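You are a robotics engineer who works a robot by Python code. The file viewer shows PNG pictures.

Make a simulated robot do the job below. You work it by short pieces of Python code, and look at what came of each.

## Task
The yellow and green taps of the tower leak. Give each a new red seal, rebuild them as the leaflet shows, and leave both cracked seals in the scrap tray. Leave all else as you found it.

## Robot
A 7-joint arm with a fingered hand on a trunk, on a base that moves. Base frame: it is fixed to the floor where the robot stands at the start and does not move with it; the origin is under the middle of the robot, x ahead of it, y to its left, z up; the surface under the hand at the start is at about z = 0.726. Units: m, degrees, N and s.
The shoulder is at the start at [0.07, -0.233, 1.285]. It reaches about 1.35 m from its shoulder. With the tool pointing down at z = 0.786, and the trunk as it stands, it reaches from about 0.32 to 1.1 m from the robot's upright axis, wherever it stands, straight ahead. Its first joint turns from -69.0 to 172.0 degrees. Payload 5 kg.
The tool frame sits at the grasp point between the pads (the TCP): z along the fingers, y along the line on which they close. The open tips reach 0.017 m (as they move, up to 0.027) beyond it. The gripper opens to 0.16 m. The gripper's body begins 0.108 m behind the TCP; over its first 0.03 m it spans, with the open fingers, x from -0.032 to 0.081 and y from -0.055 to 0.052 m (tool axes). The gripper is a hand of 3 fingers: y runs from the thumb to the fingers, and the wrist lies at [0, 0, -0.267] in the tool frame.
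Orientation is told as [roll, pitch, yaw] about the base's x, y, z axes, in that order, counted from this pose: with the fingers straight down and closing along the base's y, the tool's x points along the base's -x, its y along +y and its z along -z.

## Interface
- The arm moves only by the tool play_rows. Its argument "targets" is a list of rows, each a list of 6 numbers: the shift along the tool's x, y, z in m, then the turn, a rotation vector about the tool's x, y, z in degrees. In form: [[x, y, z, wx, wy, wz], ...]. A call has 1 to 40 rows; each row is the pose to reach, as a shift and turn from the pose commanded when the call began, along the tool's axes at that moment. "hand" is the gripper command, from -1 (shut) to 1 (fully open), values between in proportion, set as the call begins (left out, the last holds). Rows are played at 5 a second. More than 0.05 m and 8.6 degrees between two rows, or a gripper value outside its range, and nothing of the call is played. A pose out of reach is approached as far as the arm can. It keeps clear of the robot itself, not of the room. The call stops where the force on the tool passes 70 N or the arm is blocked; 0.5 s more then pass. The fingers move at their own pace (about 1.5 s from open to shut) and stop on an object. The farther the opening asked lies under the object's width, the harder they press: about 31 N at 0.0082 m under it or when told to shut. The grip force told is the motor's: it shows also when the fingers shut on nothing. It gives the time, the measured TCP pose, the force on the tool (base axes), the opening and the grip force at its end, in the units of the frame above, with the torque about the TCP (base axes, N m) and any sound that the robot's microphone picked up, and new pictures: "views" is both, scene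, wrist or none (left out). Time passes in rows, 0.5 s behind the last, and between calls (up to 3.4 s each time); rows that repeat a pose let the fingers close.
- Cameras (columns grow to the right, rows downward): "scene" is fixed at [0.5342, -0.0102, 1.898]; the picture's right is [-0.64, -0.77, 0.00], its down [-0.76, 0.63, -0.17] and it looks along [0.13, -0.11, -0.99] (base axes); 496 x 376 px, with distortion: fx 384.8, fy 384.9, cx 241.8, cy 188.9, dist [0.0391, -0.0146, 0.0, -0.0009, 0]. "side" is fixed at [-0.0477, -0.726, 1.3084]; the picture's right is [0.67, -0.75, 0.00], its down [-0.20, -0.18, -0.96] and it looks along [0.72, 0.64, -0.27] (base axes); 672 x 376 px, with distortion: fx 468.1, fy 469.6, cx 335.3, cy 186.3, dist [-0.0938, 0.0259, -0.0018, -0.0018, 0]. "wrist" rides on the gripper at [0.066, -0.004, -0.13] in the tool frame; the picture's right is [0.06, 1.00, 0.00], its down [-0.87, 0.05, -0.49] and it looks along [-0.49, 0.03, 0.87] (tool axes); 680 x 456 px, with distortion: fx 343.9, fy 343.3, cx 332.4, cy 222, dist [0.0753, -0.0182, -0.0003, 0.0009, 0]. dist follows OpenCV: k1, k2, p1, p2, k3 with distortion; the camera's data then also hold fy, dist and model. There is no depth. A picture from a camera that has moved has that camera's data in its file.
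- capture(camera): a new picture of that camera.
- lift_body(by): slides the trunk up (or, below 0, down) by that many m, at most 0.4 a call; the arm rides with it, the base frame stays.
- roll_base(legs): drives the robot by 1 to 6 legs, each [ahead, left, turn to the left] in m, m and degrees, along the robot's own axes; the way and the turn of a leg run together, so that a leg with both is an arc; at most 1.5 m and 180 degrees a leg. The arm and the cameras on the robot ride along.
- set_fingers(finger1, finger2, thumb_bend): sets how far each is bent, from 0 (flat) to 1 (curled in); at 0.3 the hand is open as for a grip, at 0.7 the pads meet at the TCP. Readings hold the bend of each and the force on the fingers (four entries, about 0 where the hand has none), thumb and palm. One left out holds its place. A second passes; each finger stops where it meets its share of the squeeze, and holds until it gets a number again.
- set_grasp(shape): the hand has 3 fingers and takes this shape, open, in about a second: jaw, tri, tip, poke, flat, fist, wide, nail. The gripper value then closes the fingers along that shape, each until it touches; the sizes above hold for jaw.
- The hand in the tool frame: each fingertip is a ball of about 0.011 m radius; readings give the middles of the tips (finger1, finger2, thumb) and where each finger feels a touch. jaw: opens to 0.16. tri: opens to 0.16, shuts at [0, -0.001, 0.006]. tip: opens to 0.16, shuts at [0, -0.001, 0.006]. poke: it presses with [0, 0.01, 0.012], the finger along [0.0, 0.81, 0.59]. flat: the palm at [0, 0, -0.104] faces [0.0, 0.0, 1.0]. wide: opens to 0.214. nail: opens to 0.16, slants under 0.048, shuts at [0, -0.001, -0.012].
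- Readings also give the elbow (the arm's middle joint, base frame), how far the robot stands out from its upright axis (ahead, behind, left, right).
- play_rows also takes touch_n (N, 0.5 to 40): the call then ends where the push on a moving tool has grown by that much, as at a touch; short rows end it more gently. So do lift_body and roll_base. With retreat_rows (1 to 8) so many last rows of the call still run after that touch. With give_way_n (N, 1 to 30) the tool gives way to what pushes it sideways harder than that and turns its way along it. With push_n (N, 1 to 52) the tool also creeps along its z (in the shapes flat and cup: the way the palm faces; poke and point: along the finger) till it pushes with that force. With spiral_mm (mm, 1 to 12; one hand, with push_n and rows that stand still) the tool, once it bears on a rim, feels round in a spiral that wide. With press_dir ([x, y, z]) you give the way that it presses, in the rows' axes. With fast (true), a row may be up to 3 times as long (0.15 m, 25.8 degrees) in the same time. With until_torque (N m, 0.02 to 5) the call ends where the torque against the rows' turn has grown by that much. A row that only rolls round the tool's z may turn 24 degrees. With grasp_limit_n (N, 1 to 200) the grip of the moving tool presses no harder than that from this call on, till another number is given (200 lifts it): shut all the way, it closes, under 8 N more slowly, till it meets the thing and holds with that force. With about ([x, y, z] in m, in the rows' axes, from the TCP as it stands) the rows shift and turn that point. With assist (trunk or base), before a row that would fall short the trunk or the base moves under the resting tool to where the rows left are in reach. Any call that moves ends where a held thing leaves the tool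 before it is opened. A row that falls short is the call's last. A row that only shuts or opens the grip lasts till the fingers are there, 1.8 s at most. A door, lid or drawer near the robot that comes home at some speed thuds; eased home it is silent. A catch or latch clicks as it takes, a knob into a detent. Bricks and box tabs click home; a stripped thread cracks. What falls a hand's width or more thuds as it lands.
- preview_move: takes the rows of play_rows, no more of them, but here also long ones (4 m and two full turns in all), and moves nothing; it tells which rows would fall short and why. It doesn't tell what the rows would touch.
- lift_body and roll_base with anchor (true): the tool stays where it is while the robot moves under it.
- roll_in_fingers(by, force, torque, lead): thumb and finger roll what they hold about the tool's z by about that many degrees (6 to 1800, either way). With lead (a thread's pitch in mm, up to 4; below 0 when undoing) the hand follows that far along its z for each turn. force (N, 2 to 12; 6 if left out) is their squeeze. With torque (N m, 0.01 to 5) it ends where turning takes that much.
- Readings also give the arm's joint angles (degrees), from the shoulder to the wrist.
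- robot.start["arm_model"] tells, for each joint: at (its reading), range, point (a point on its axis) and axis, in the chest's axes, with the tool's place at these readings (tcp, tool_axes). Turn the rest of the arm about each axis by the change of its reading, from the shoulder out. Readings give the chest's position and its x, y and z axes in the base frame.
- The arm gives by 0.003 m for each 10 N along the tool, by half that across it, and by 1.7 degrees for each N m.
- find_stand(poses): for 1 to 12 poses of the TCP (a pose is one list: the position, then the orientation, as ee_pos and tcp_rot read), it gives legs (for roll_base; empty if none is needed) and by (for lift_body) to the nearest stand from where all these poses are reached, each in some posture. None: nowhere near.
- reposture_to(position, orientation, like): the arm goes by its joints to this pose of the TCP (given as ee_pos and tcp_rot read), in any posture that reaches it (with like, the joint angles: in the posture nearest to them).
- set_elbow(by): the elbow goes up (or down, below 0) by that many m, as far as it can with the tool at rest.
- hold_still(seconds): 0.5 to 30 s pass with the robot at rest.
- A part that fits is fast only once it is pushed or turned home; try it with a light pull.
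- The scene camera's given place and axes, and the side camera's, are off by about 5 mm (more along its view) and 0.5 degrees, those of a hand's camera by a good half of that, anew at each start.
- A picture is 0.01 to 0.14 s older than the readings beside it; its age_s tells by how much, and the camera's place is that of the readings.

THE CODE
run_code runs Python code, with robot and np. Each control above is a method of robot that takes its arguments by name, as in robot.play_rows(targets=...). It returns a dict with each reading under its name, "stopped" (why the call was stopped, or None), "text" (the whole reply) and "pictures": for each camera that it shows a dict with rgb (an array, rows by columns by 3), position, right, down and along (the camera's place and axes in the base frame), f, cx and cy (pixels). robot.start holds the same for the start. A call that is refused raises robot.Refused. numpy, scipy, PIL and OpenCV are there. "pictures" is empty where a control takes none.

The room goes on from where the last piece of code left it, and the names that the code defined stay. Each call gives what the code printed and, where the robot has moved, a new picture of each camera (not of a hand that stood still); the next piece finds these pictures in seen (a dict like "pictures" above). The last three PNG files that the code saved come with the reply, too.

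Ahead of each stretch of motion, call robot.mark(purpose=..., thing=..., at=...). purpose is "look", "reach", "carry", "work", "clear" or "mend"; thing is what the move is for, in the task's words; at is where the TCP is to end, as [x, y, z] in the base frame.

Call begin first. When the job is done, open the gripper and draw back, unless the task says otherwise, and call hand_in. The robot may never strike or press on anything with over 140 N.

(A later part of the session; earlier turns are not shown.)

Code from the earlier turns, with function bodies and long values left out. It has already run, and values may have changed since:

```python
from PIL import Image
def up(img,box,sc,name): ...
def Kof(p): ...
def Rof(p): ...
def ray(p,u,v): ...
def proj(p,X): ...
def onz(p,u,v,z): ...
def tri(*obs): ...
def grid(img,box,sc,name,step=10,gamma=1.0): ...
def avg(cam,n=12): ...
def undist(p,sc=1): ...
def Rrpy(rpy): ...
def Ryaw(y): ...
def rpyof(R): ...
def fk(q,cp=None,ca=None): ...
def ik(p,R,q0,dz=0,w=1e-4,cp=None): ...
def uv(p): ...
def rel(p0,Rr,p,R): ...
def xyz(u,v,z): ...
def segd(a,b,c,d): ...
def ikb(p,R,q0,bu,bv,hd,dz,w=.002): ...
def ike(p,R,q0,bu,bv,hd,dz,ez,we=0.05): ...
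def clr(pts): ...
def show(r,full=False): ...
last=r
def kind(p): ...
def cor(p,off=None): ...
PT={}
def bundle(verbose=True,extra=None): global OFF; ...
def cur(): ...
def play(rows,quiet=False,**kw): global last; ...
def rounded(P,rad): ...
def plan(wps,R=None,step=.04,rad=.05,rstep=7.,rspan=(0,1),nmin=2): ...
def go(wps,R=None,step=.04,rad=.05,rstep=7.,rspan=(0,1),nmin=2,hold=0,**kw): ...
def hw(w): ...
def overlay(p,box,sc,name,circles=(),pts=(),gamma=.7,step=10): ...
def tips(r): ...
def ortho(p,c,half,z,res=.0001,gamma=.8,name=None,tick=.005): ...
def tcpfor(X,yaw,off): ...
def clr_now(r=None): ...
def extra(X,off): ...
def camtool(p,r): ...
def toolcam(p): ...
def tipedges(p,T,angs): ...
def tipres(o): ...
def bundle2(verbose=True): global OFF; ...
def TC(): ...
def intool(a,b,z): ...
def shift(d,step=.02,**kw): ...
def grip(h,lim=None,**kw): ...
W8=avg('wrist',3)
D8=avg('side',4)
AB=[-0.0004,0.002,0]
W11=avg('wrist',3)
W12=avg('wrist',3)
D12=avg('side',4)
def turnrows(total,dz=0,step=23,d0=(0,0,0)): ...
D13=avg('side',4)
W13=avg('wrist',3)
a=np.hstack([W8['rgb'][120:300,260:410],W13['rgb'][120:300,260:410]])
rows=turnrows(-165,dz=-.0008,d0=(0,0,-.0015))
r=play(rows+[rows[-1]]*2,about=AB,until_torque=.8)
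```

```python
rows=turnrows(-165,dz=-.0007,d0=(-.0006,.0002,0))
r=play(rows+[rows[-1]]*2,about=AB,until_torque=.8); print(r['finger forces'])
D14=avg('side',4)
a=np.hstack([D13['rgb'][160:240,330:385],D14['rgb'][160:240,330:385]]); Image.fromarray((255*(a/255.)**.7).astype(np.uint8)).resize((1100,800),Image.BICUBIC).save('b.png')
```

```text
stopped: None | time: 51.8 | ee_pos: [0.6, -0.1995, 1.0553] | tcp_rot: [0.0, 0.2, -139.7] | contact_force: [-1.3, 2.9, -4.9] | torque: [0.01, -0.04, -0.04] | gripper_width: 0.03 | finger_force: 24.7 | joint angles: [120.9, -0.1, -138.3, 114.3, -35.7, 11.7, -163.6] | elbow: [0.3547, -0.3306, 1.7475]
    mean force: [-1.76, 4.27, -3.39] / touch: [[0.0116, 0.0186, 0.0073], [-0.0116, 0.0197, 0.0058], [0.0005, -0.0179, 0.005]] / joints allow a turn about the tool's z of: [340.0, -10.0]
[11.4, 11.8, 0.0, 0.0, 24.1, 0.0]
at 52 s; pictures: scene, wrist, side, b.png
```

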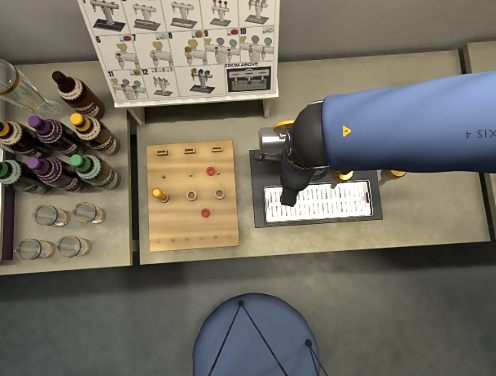

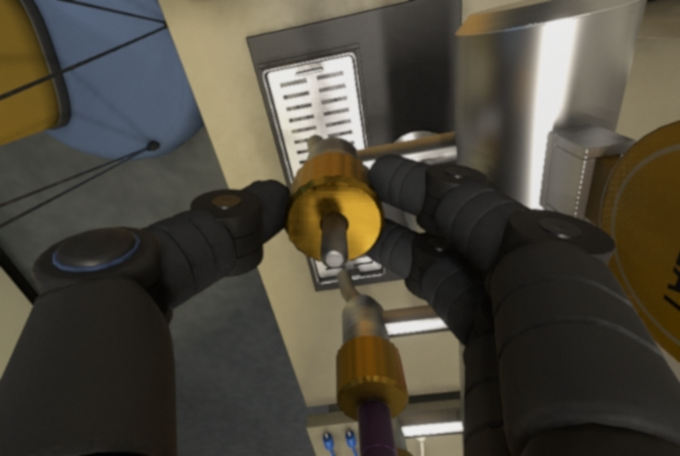

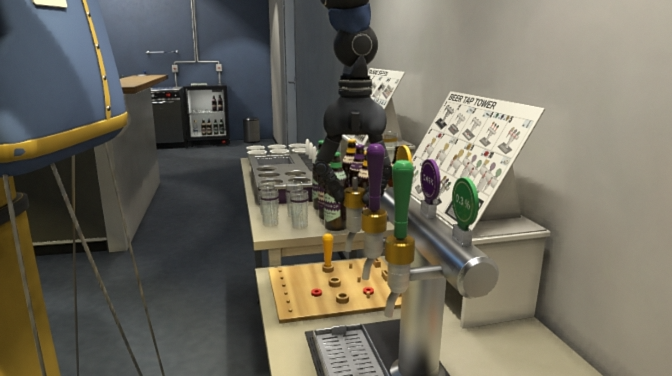

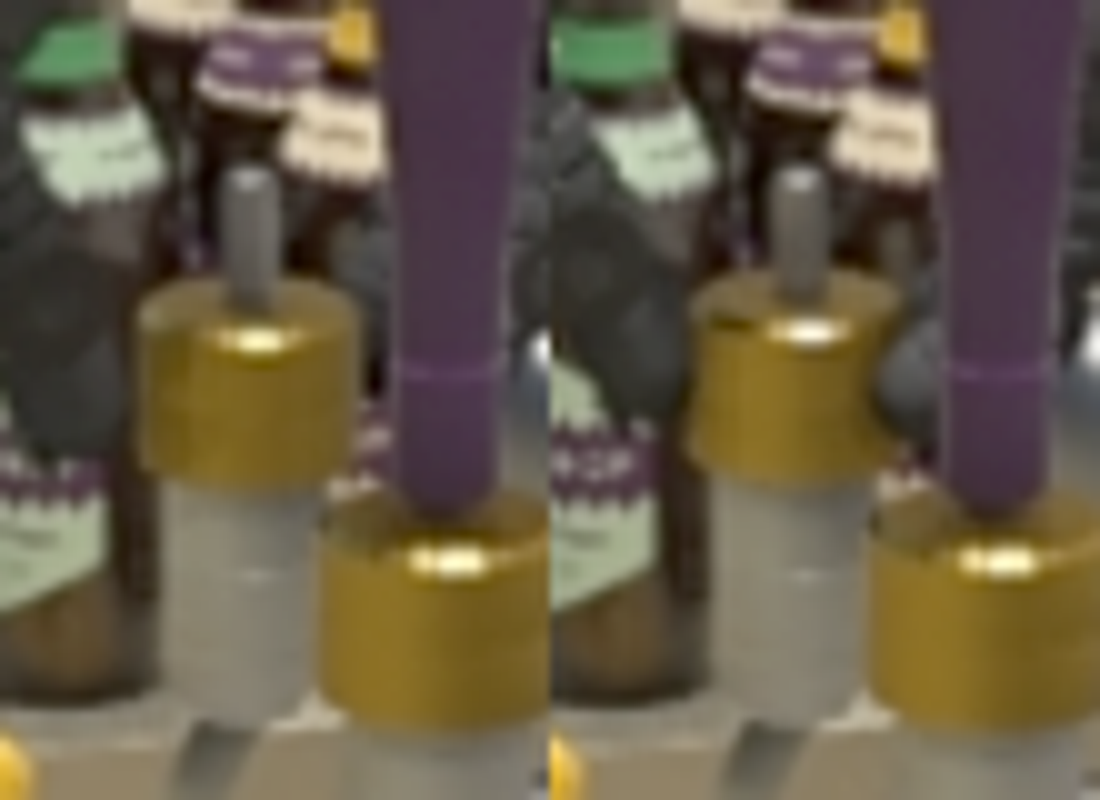

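```python
r=play([[0,0,.001,0,0,0]],hand=hw(.05),quiet=True)
r=play(turnrows(330),about=AB)
r=play([[0.0005,-0.0003,0,0,0,0]]*4,hand=-1,grasp_limit_n=25)
rows=turnrows(-165,dz=-.0008,d0=(0,0,-.0015))
r=play(rows+[rows[-1]]*2,about=AB,until_torque=.8); print(r['finger forces'])
```

```text
stopped: None | time: 57.0 | ee_pos: [0.5984, -0.1998, 1.0558] | tcp_rot: [-0.2, 0.2, -110.0] | contact_force: [0.1, 0.3, -0.5] | torque: [0.0, 0.02, -0.02] | gripper_width: 0.049 | finger_force: 0.0 | joint angles: [100.6, 13.8, -111.5, 111.9, -68.8, 2.7, 157.2] | elbow: [0.2912, -0.4496, 1.5722]
    joints allow a turn about the tool's z of: [10.0, -340.0]
stopped: None | time: 58.7 | ee_pos: [0.5981, -0.1984, 1.0553] | tcp_rot: [-0.1, 0.2, -110.0] | contact_force: [-1.4, -0.9, -1.1] | torque: [-0.05, -0.03, -0.01] | gripper_width: 0.0305 | finger_force: 25.1 | joint angles: [100.5, 13.8, -111.5, 111.9, -68.8, 2.7, 157.2] | elbow: [0.2932, -0.4471, 1.5713]
    mean force: [-1.33, -0.72, 0.41] / touch: [[0.0112, 0.018, 0.0053], [-0.0113, 0.019, 0.0055], [0.0002, -0.0183, 0.0046]] / joints allow a turn about the tool's z of: [10.0, -340.0]
stopped: None | time: 61.0 | ee_pos: [0.6021, -0.2021, 1.055] | tcp_rot: [0.3, 0.2, 55.5] | contact_force: [0.4, -4.8, -2.9] | torque: [-0.08, 0.0, 0.01] | gripper_width: 0.0306 | finger_force: 25.0 | joint angles: [112.5, 7.5, -126.5, 113.0, -51.7, 8.7, -3.9] | elbow: [0.322, -0.3978, 1.6764]
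    mean force: [0.36, -4.9, -3.51] / touch: [[0.011, 0.0177, 0.0061], [-0.0111, 0.0183, 0.0056], [-0.0002, -0.018, 0.005]] / joints allow a turn about the tool's z of: [180.0, -170.0]
[12.8, 10.6, 0.0, 0.1, 24.9, 0.0]
at 61 s; pictures: scene, wrist, side
```

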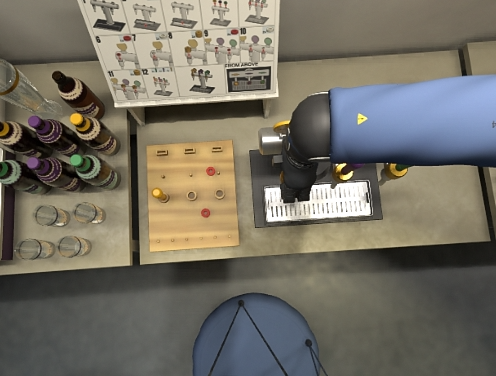

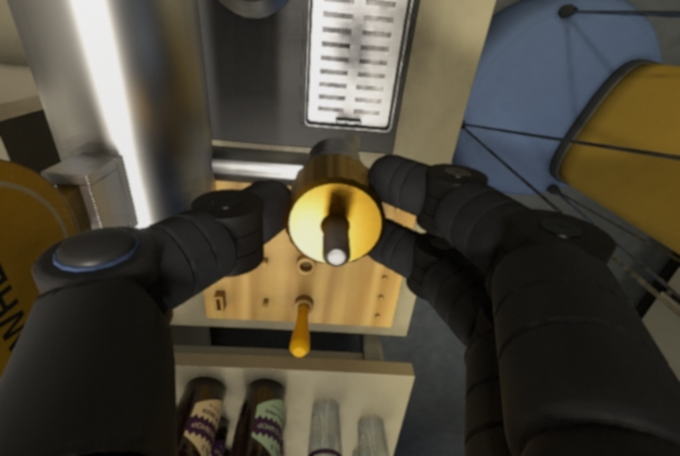

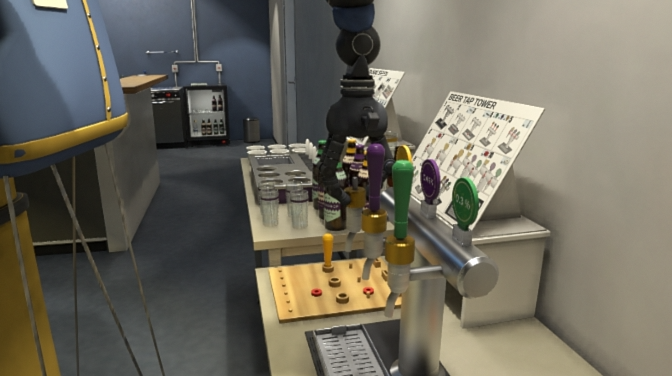

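```python
def ftool(r=None):
    r=r or last; return Rrpy(r['tcp_rot']).T@np.array(r.get('mean force',r['contact_force']))
f=ftool(); 
rows=turnrows(-165,dz=-.0012,d0=(f[0]*.00012,f[1]*.00012,0))
r=play(rows+[rows[-1]]*2,about=AB,until_torque=.8); print(r['finger forces'])
D15=avg('side',4)
a=np.hstack([D14['rgb'][160:240,330:385],D15['rgb'][160:240,330:385]]); Image.fromarray((255*(a/255.)**.7).astype(np.uint8)).resize((1100,800),Image.BICUBIC).save('b.png')
```

```text
stopped: None | time: 63.3 | ee_pos: [0.6002, -0.1983, 1.0574] | tcp_rot: [-0.4, 0.0, -139.9] | contact_force: [1.1, 2.6, -5.5] | torque: [0.0, -0.04, -0.05] | gripper_width: 0.0301 | finger_force: 25.1 | joint angles: [121.2, -0.2, -138.5, 114.2, -35.4, 12.4, -163.5] | elbow: [0.3575, -0.328, 1.7503]
    mean force: [1.05, 3.49, -4.24] / touch: [[0.0106, 0.0175, 0.0076], [-0.0106, 0.0193, 0.0055], [0.0004, -0.0184, 0.005]] / joints allow a turn about the tool's z of: [340.0, -10.0]
[12.2, 11.4, 0.0, 0.1, 23.2, 0.1]
at 63 s; pictures: scene, wrist, side, b.png
```

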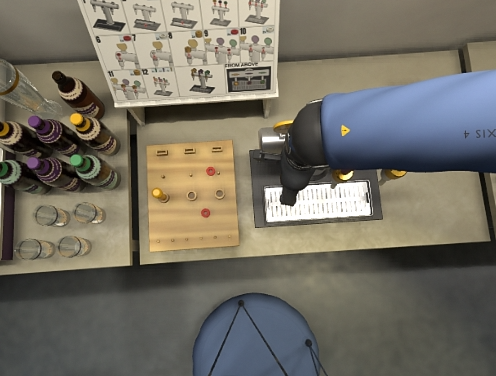

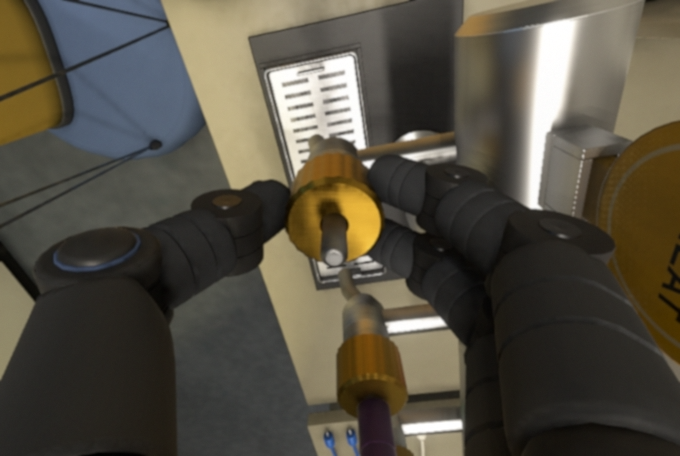

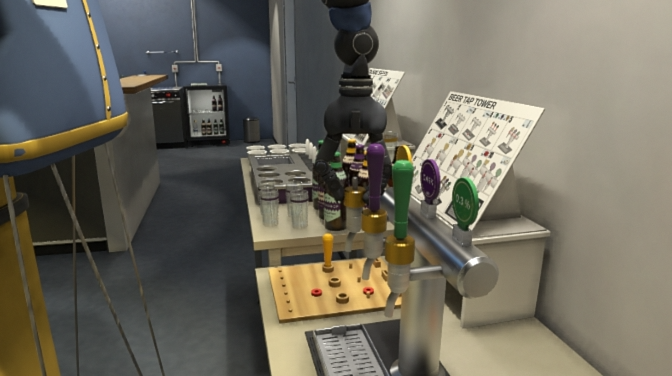

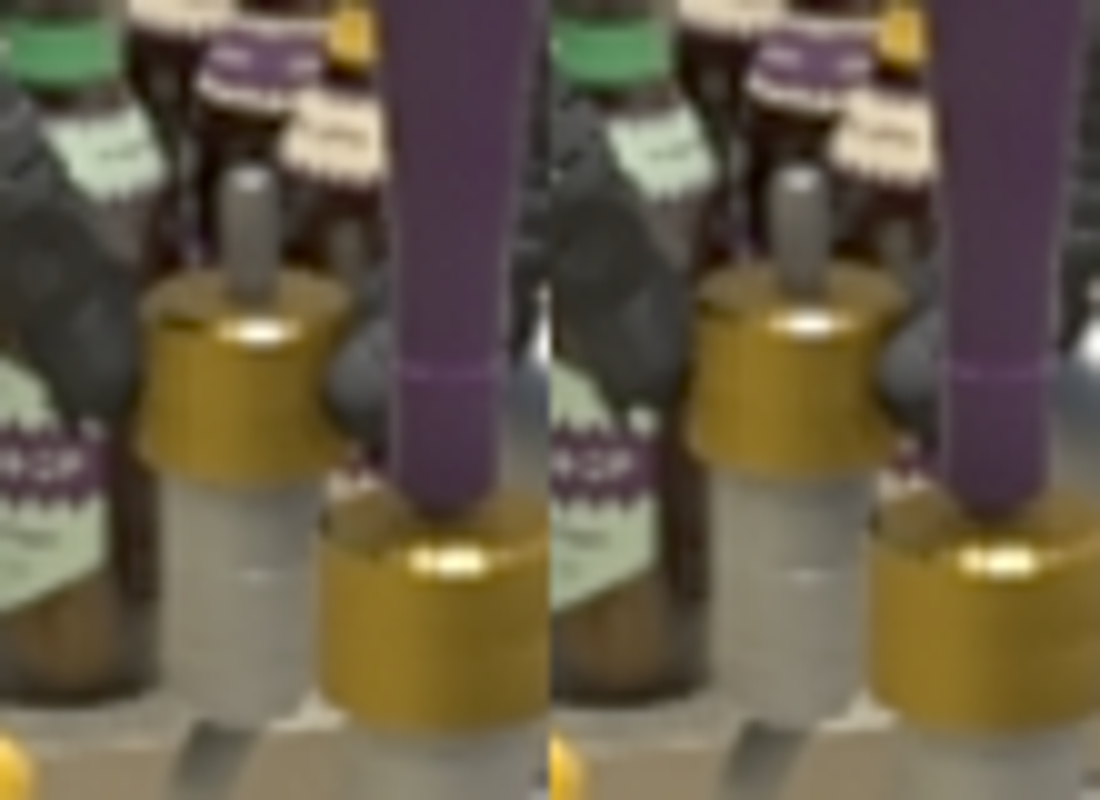

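```python
def rewind(deg,w=.05,dz=.001):
    play([[0,0,dz,0,0,0]],hand=hw(w),quiet=True)
    return play(turnrows(deg),about=AB,quiet=True)
def regrip(lim=25): return play([[0.0005,-0.0003,0,0,0,0]]*4,hand=-1,grasp_limit_n=lim,quiet=True)
rewind(330); regrip(); show(last)
rows=turnrows(-165,dz=-.0009,d0=(0,0,-.0018))
r=play(rows+[rows[-1]]*2,about=AB,until_torque=.8); print(r['finger forces'])
```

```text
stopped: None | time: 70.1 | ee_pos: [0.5987, -0.1991, 1.0574] | tcp_rot: [-0.2, 0.3, -109.8] | contact_force: [1.3, 0.9, -3.2] | torque: [0.0, -0.04, -0.03] | gripper_width: 0.0303 | finger_force: 24.7 | joint angles: [99.1, 14.4, -109.5, 112.0, -70.7, 1.8, 156.6] | elbow: [0.2894, -0.4546, 1.5612]
    mean force: [-0.56, 0.53, -0.34] / touch: [[0.0109, 0.0192, 0.0068], [-0.0098, 0.0204, 0.0053], [-0.0003, -0.0164, 0.0044]] / joints allow a turn about the tool's z of: [10.0, -340.0]
stopped: None | time: 72.4 | ee_pos: [0.6026, -0.2012, 1.0604] | tcp_rot: [0.4, 0.1, 55.5] | contact_force: [-2.5, -2.8, -0.9] | torque: [-0.06, 0.02, -0.03] | gripper_width: 0.0297 | finger_force: 24.6 | joint angles: [111.3, 8.6, -124.1, 112.8, -54.4, 8.4, -4.6] | elbow: [0.3173, -0.404, 1.6649]
    mean force: [-2.01, -2.58, -1.19] / touch: [[0.0118, 0.0193, 0.0072], [-0.011, 0.02, 0.0064], [-0.0005, -0.0185, 0.0051]] / joints allow a turn about the tool's z of: [180.0, -170.0]
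[13.7, 11.8, 0.0, 0.1, 24.2, 0.0]
at 72 s; pictures: scene, wrist, side
```

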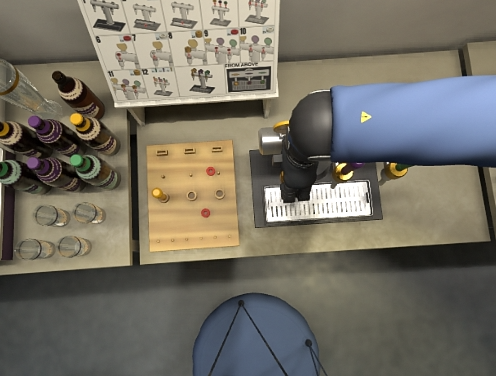

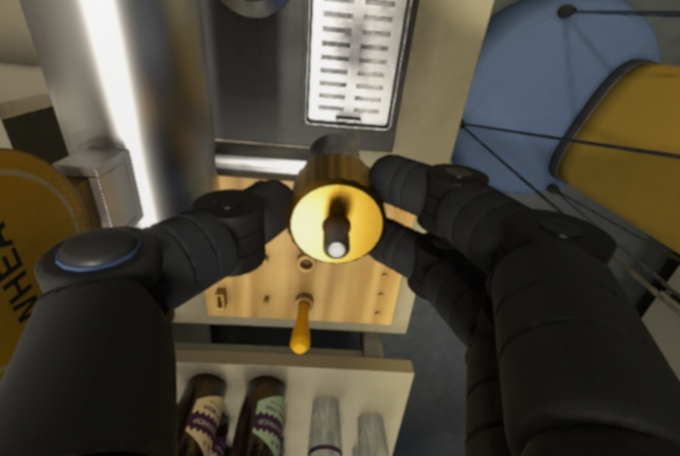

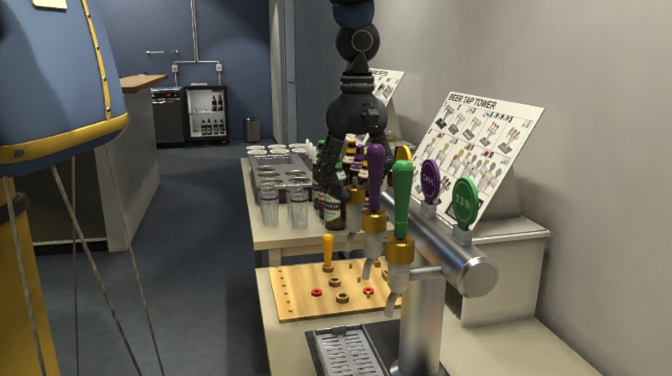

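```python
f=ftool(); CYfree=last
robot.mark(purpose='carry',thing='yellow tap collar',at=[float(x) for x in xyz(.525,.50,.757)])
r=play([[f[0]*.00015,f[1]*.00015,-z,0,0,0] for z in (.004,.009,.014,.02,.026,.032,.038,.044,.05,.056,.06)],touch_n=7); print(r['finger forces'])
D16=avg('side',4);W16=avg('wrist',3)
overlay(D16,(330,150,385,235),12,'b.png',[],[PT['Ystem']],step=5)
grid(W16['rgb'],(260,100,410,290),5,'a.png',10,.7)
```

```text
stopped: None | time: 75.3 | ee_pos: [0.6015, -0.202, 1.1218] | tcp_rot: [0.4, -0.1, 55.0] | contact_force: [0.0, 0.5, -1.5] | torque: [-0.03, 0.0, 0.01] | gripper_width: 0.0297 | finger_force: 24.6 | joint angles: [115.9, 10.0, -121.7, 114.4, -55.8, 12.9, -3.6] | elbow: [0.2947, -0.3996, 1.7079]
    touch: [[0.0107, 0.0189, 0.0062], [-0.0112, 0.0197, 0.0053], [0.0003, -0.017, 0.0049]] / joints allow a turn about the tool's z of: [180.0, -170.0]
[13.1, 12.7, 0.1, 0.0, 24.0, 0.0]
at 75 s; pictures: scene, wrist, side, b.png, a.png
```

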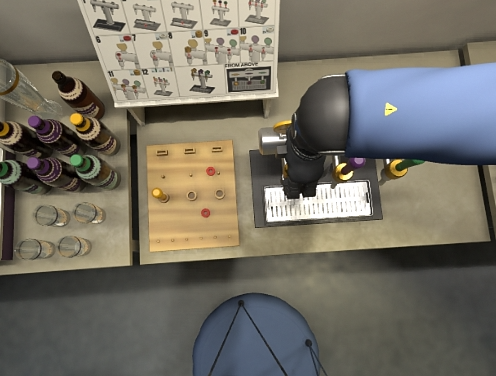

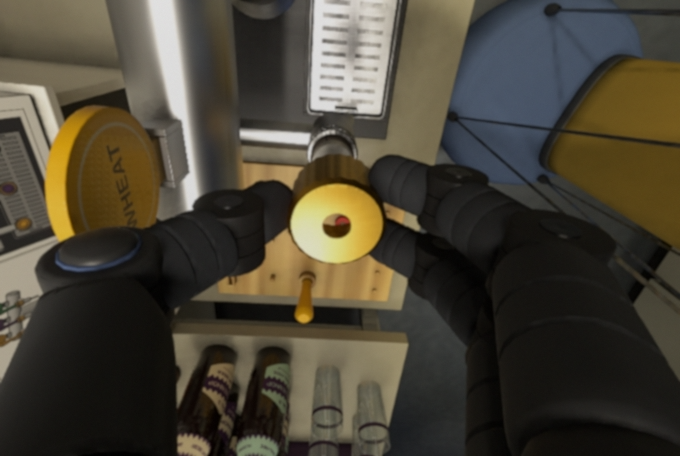

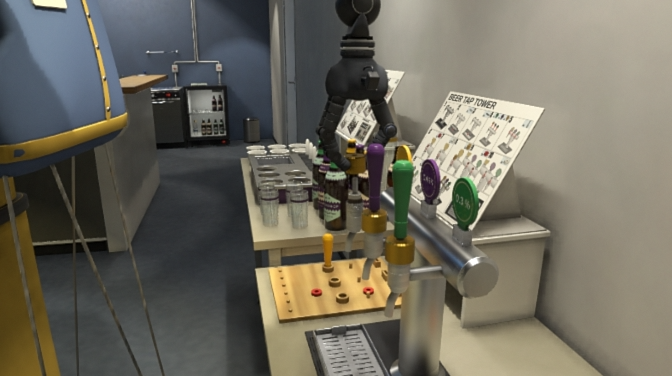

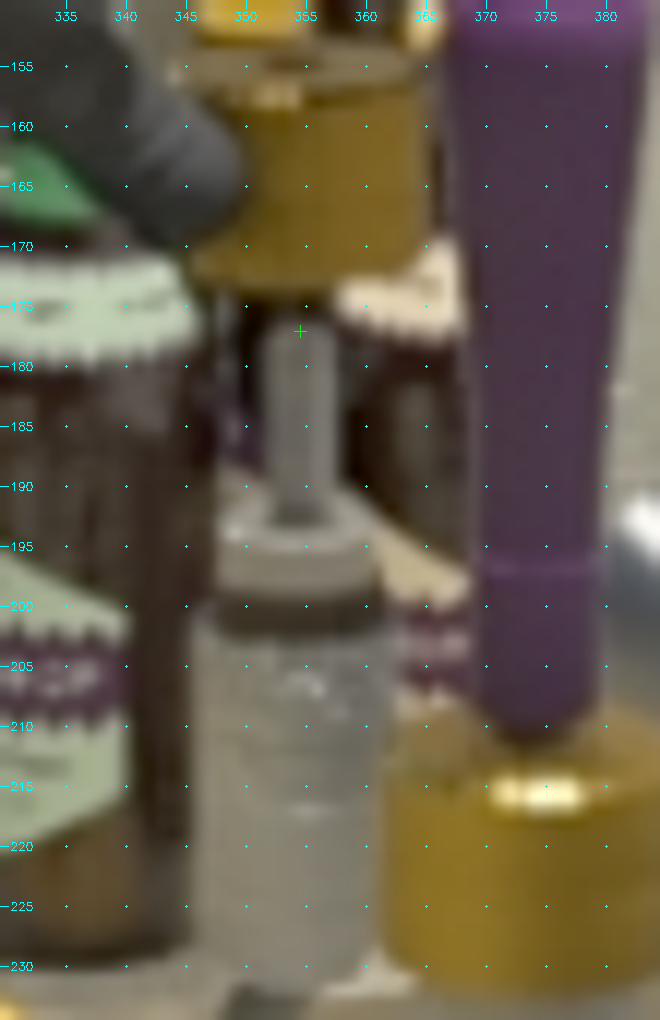

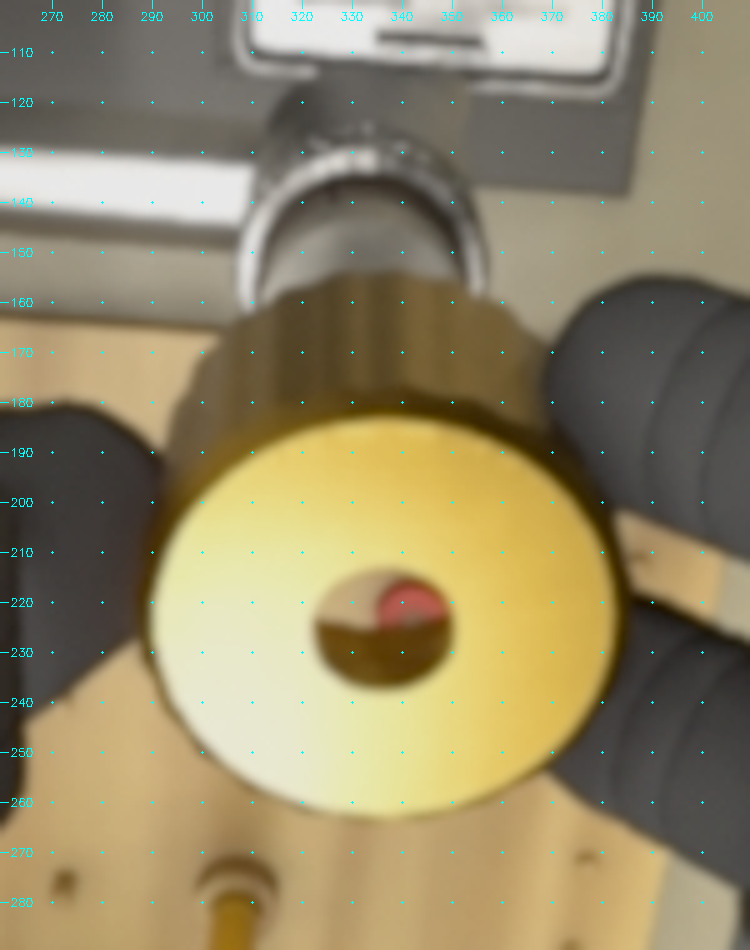

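```python
for nm,py in dict(washer_top=192.3,washer_bot=199-2.3,seal_bot=202.7-2.4).items():
    o,d=ray(cor(D16),354.5,py); t=(PT['Ystem'][:2]-o[:2])@d[:2]/(d[:2]@d[:2]); print(nm,(o+t*d)[2])
CB=xyz(.525,.475,.772)
r=go([xyz(.585,.40,1.135),xyz(.525,.475,.93),CB],54,rad=.1,step=.045); print(clr_now())
r=play([[0,0,z,0,0,0] for z in (.004,.008,.011,.014,.017,.02,.023)],touch_n=3); print(clr_now())
```

```text
washer_top 1.0576502376900976
washer_bot 1.0491085490776033
seal_bot 1.0420842615750425
stopped: None | time: 79.3 | ee_pos: [0.7061, 0.0732, 0.7709] | tcp_rot: [-0.2, 0.1, 53.8] | contact_force: [0.1, -0.1, -1.8] | torque: [-0.02, 0.01, -0.04] | gripper_width: 0.03 | finger_force: 25.0 | joint angles: [80.9, -19.8, -127.1, 85.8, -55.7, -6.6, 3.0] | elbow: [0.5066, -0.2148, 1.3769]
    touch: [[0.0109, 0.0178, 0.0061], [-0.0108, 0.0197, 0.0052], [0.0001, -0.0183, 0.0052]] / joints allow a turn about the tool's z of: [180.0, -180.0]
(0.212, array([0.541, 0.131, 1.378]), array([0.534, 0.48 , 1.134]))
stopped: stopped in row 7: the force on the tool changed by as much as was asked; the commanded pose now lies on the row's line, as far along as the tool got | time: 81.2 | ee_pos: [0.7038, 0.0738, 0.7558] | tcp_rot: [-0.2, 0.1, 53.8] | contact_force: [0.4, -0.7, -1.2] | torque: [0.0, 0.03, 0.01] | gripper_width: 0.0307 | finger_force: 24.8 | joint angles: [73.7, -16.2, -120.6, 83.1, -62.7, -12.9, -3.0] | elbow: [0.4845, -0.2306, 1.317]
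    touch: [[0.0114, 0.0183, 0.0054], [-0.0102, 0.0203, 0.006], [-0.0006, -0.0187, 0.0049]] / joints allow a turn about the tool's z of: [180.0, -170.0]
(0.16, array([0.529, 0.102, 1.315]), array([0.544, 0.477, 1.115]))
at 81 s; pictures: scene, wrist, side
```

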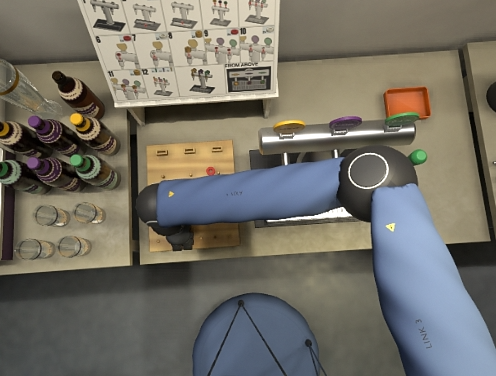

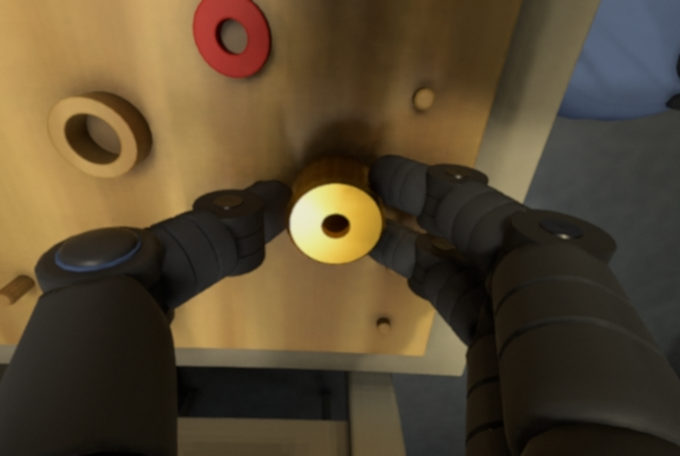

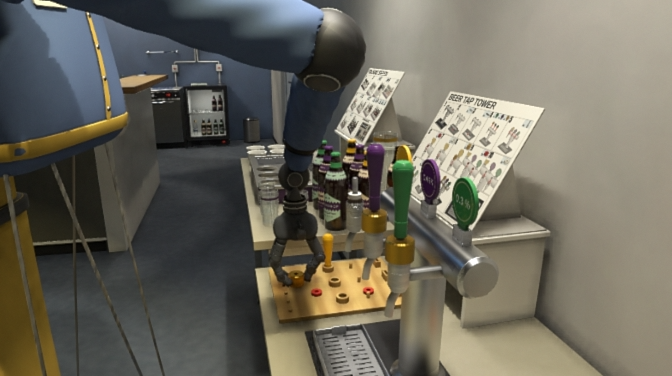

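```python
CYB=last; WCB=avg('wrist',2)
robot.mark(purpose='clear',thing='yellow tap collar',at=[0.704,0.074,0.80])
r=play([[0]*6],hand=hw(.048),quiet=True)
p,R=cur()
Ys=PT['Ystem'].copy()
t=tcpfor([Ys[0],Ys[1],1.108],54,[0,.002,0])
robot.mark(purpose='reach',thing='yellow tap washer',at=[float(t[0]),float(t[1]),1.061])
r=go([p+[0,0,.17],xyz(.58,.38,1.14),t+[0,0,.032],t],54,rad=[.09,.09,.03],step=.045); print(clr_now())
W17=avg('wrist',3)
overlay(W17,(270,100,400,230),8,'a.png',[(np.r_[Ys[:2],1.0576],.013),(Ys,.0035)],[Ys],gamma=.7)
```

```text
stopped: None | time: 86.6 | ee_pos: [0.6047, -0.2022, 1.1052] | tcp_rot: [0.0, -0.1, 54.0] | contact_force: [-0.4, 0.5, 0.2] | torque: [0.02, -0.02, -0.01] | gripper_width: 0.048 | finger_force: 0.0 | joint angles: [107.2, 13.2, -112.9, 113.0, -66.5, 8.0, -5.5] | elbow: [0.2868, -0.4389, 1.633]
    joints allow a turn about the tool's z of: [180.0, -170.0]
(0.325, array([ 0.492, -0.181,  1.633]), array([0.59 , 0.199, 1.469]))
at 87 s; pictures: scene, wrist, side, a.png
```

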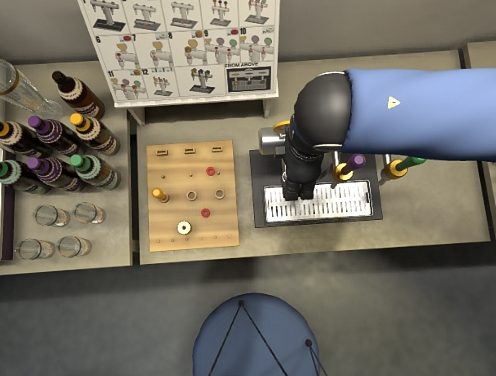

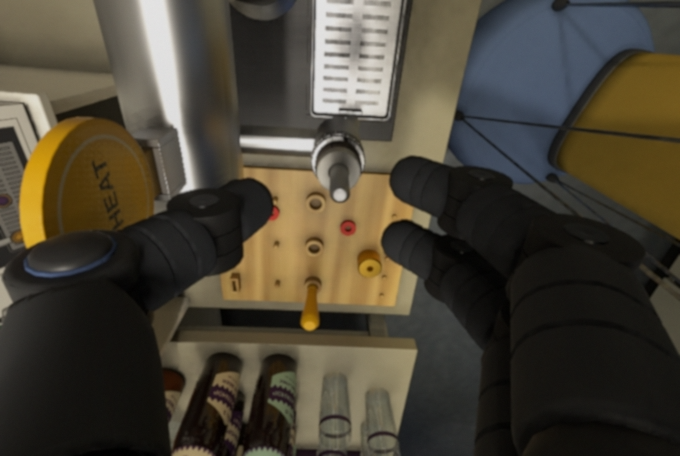

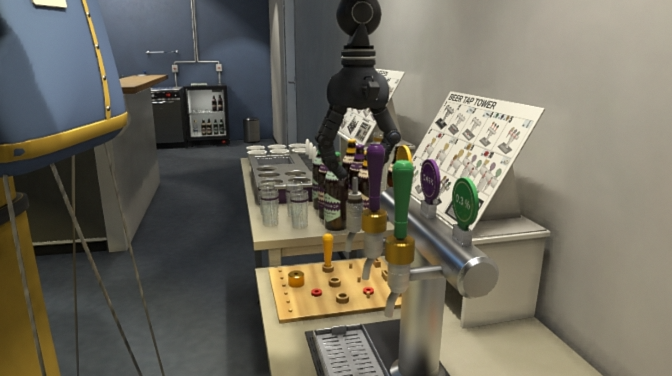

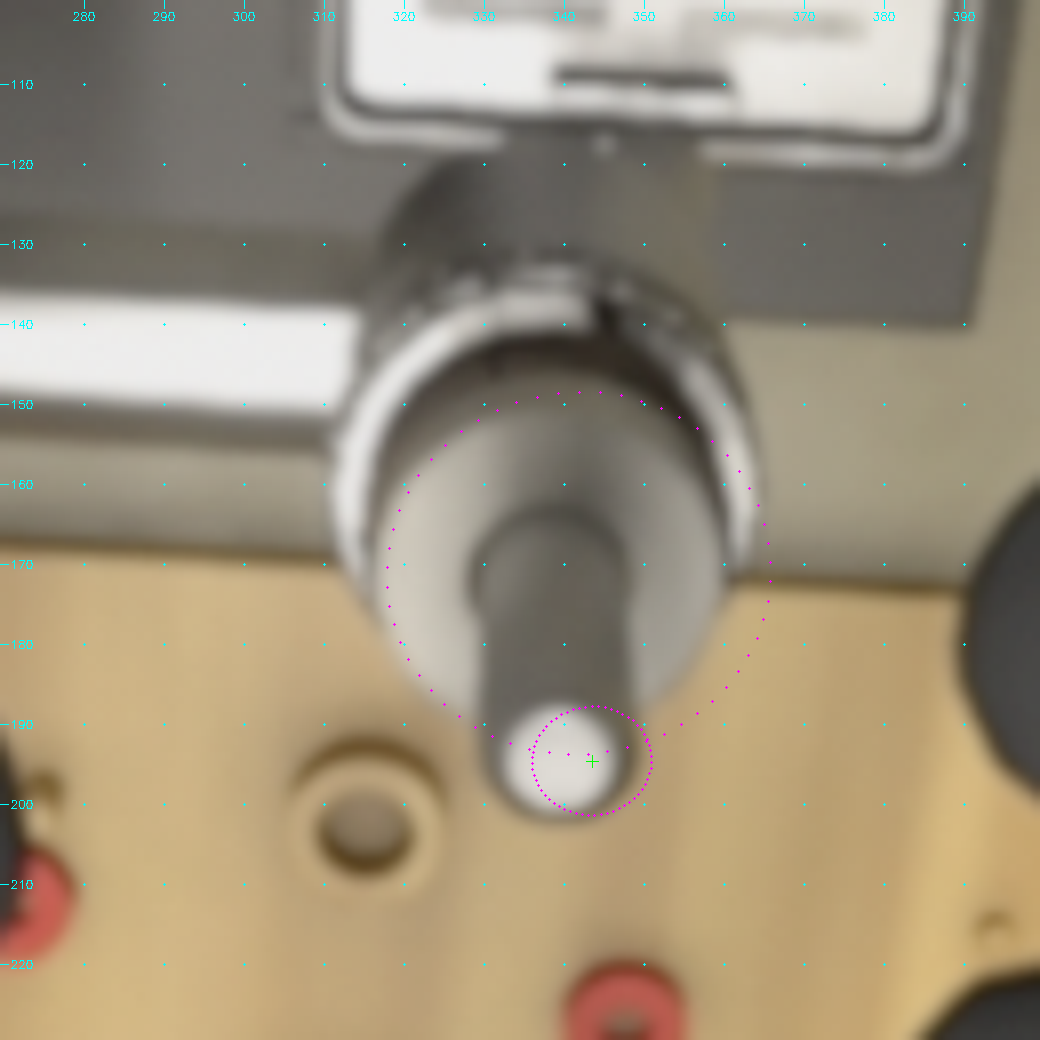

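```python
p,R=cur()
c=intool(338,172,p[2]-1.0576); st=intool(339.5,194.3,p[2]-Ys[2]); print(c,st)
dx,dy=(c[0]+st[0])/2,(c[1]+st[1])/2-.002
r=play([[dx*.6,dy*.6,.008,0,0,0],[dx,dy,.022,0,0,0],[dx,dy,.035,0,0,0],[dx,dy,.042,0,0,0],[dx,dy,.044,0,0,0]],hand=hw(.032))
def sideview(name='b.png',box=(330,165,385,225),sc=16,extra_c=()):
    D=avg('side',4); overlay(D,box,sc,name,[(t,.011,'ball') for t in tips(last)]+list(extra_c),[],step=5,gamma=.55); return D
D18=sideview(); W18=avg('wrist',3); grid(W18['rgb'],(260,140,410,290),6,'a.png',10,.6)
```

```text
[0.0008 0.0032 0.0476] [0.001  0.0033 0.0185]
stopped: None | time: 88.0 | ee_pos: [0.6016, -0.2013, 1.062] | tcp_rot: [0.0, -0.1, 54.0] | contact_force: [-0.3, 0.2, 0.1] | torque: [0.01, 0.01, 0.01] | gripper_width: 0.0324 | finger_force: 0.1 | joint angles: [103.9, 12.7, -114.6, 112.2, -65.3, 4.4, -6.1] | elbow: [0.2997, -0.4411, 1.6]
    joints allow a turn about the tool's z of: [180.0, -170.0]
at 88 s; pictures: scene, wrist, side, b.png, a.png
```

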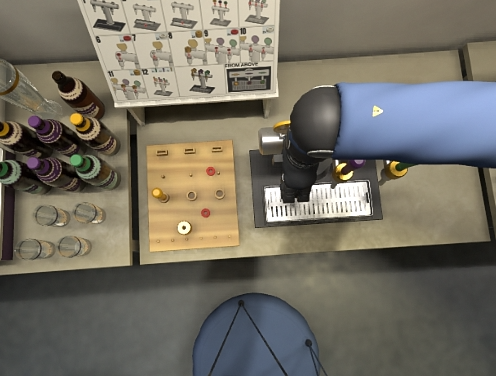

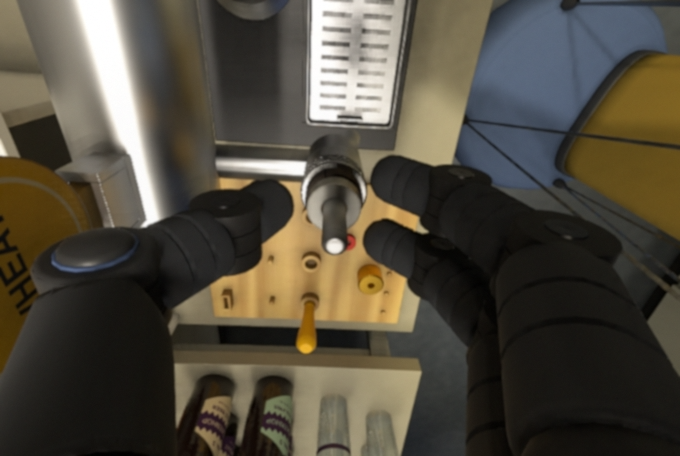

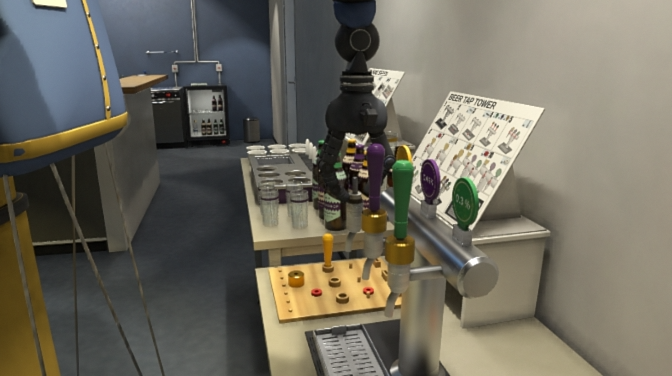

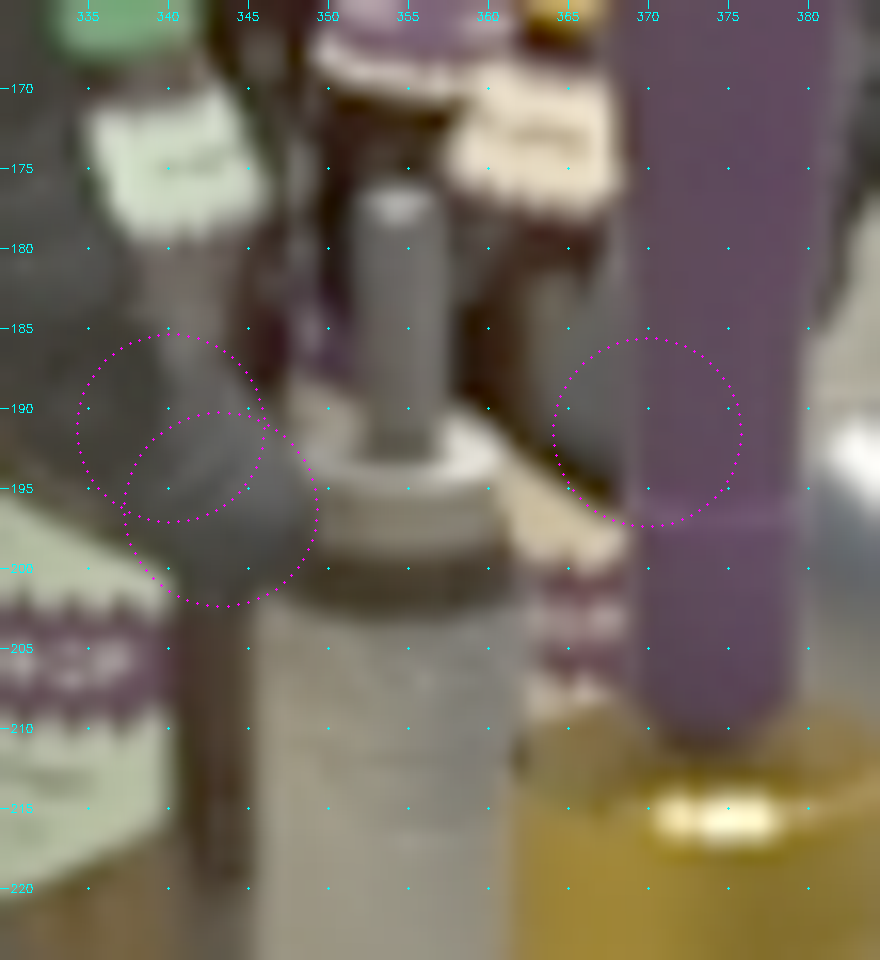

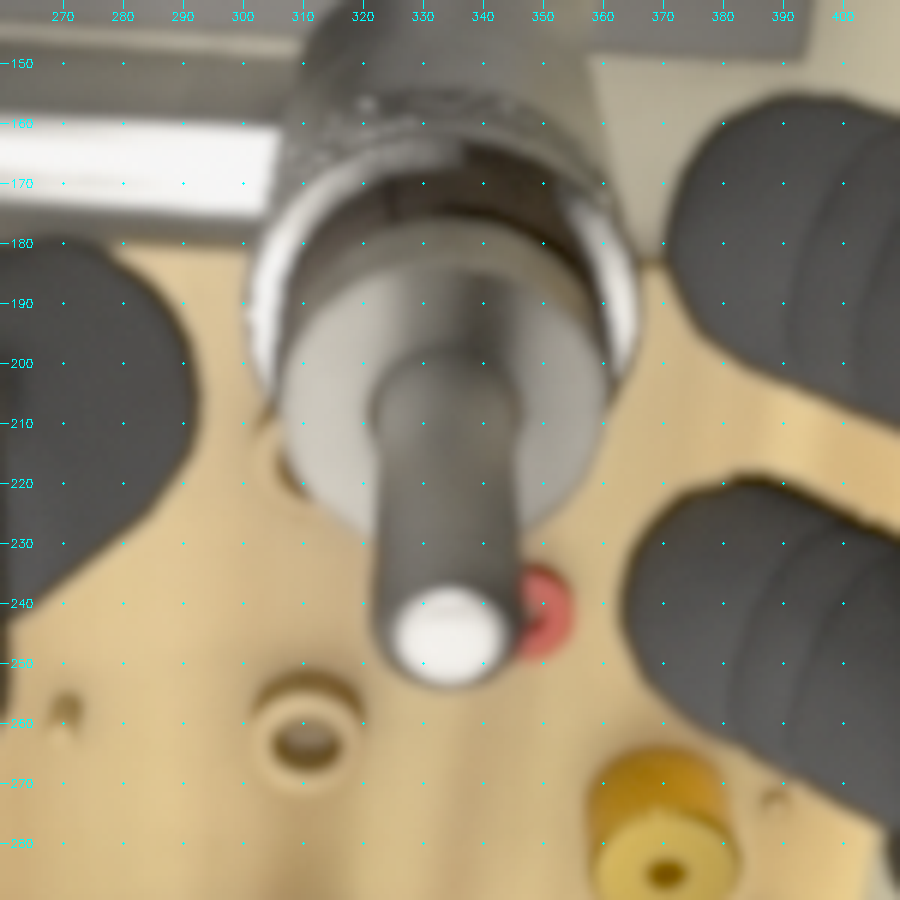

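```python
c=intool(333.5,208.7,.0055); print(c,intool(334.5,245.7,.0055-.029))
r=play([[c[0],c[1]-.0022,.0015,0,0,0]]*2,quiet=True,hand=hw(.027))
r=grip(-1,7); WY=last
W19=avg('wrist',3)
robot.mark(purpose='carry',thing='yellow tap washer',at=[float(x) for x in xyz(.52,.35,.752)])
r=play([[0,0,-z,0,0,0] for z in (.003,.007,.012)],touch_n=4); print(r['finger forces'],r['fingertips'])
D20=sideview(); W20=avg('wrist',3)
a=np.hstack([W19['rgb'][130:280,270:400],W20['rgb'][130:280,270:400]]); Image.fromarray((255*(a/255.)**.6).astype(np.uint8)).resize((1300,750),Image.BICUBIC).save('a.png')
```

```text
[-0.0001  0.0005  0.0055] [-0.0003  0.0007 -0.0235]
stopped: None | time: 90.2 | ee_pos: [0.6029, -0.2029, 1.0594] | tcp_rot: [0.0, -0.1, 54.0] | contact_force: [-0.3, 0.5, 0.3] | torque: [-0.01, 0.01, -0.02] | gripper_width: 0.0127 | finger_force: 7.2 | joint angles: [103.7, 12.7, -114.7, 111.9, -65.3, 4.3, -6.3] | elbow: [0.2974, -0.4415, 1.6006]
    mean force: [-0.07, -0.13, 0.53] / touch: [[0.0086, 0.0112, 0.006], [-0.0102, 0.0113, 0.0071], [0.0007, -0.0087, 0.0062]] / joints allow a turn about the tool's z of: [180.0, -170.0]
    [2.8, 3.2, 0.0, 0.0, 5.9, 0.0] [[0.0151, 0.0175, 0.0061], [-0.0149, 0.0173, 0.0057], [0.0001, -0.0184, 0.0056]]
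stopped: None | time: 91.3 | ee_pos: [0.6046, -0.2036, 1.072] | tcp_rot: [0.0, -0.1, 54.0] | contact_force: [-0.3, 0.2, -0.4] | torque: [-0.02, 0.03, 0.02] | gripper_width: 0.0127 | finger_force: 7.3 | joint angles: [104.9, 12.7, -114.5, 112.2, -65.3, 5.6, -6.1] | elbow: [0.2943, -0.442, 1.613]
    touch: [[0.0086, 0.0104, 0.0054], [-0.0103, 0.0095, 0.0062], [0.0003, -0.0088, 0.005]] / joints allow a turn about the tool's z of: [180.0, -170.0]
[2.9, 3.3, 0.0, 0.0, 6.0, 0.0] [[0.0151, 0.0175, 0.0061], [-0.0149, 0.0173, 0.0057], [0.0001, -0.0184, 0.0056]]
at 91 s; pictures: scene, wrist, side, b.png, a.png
```

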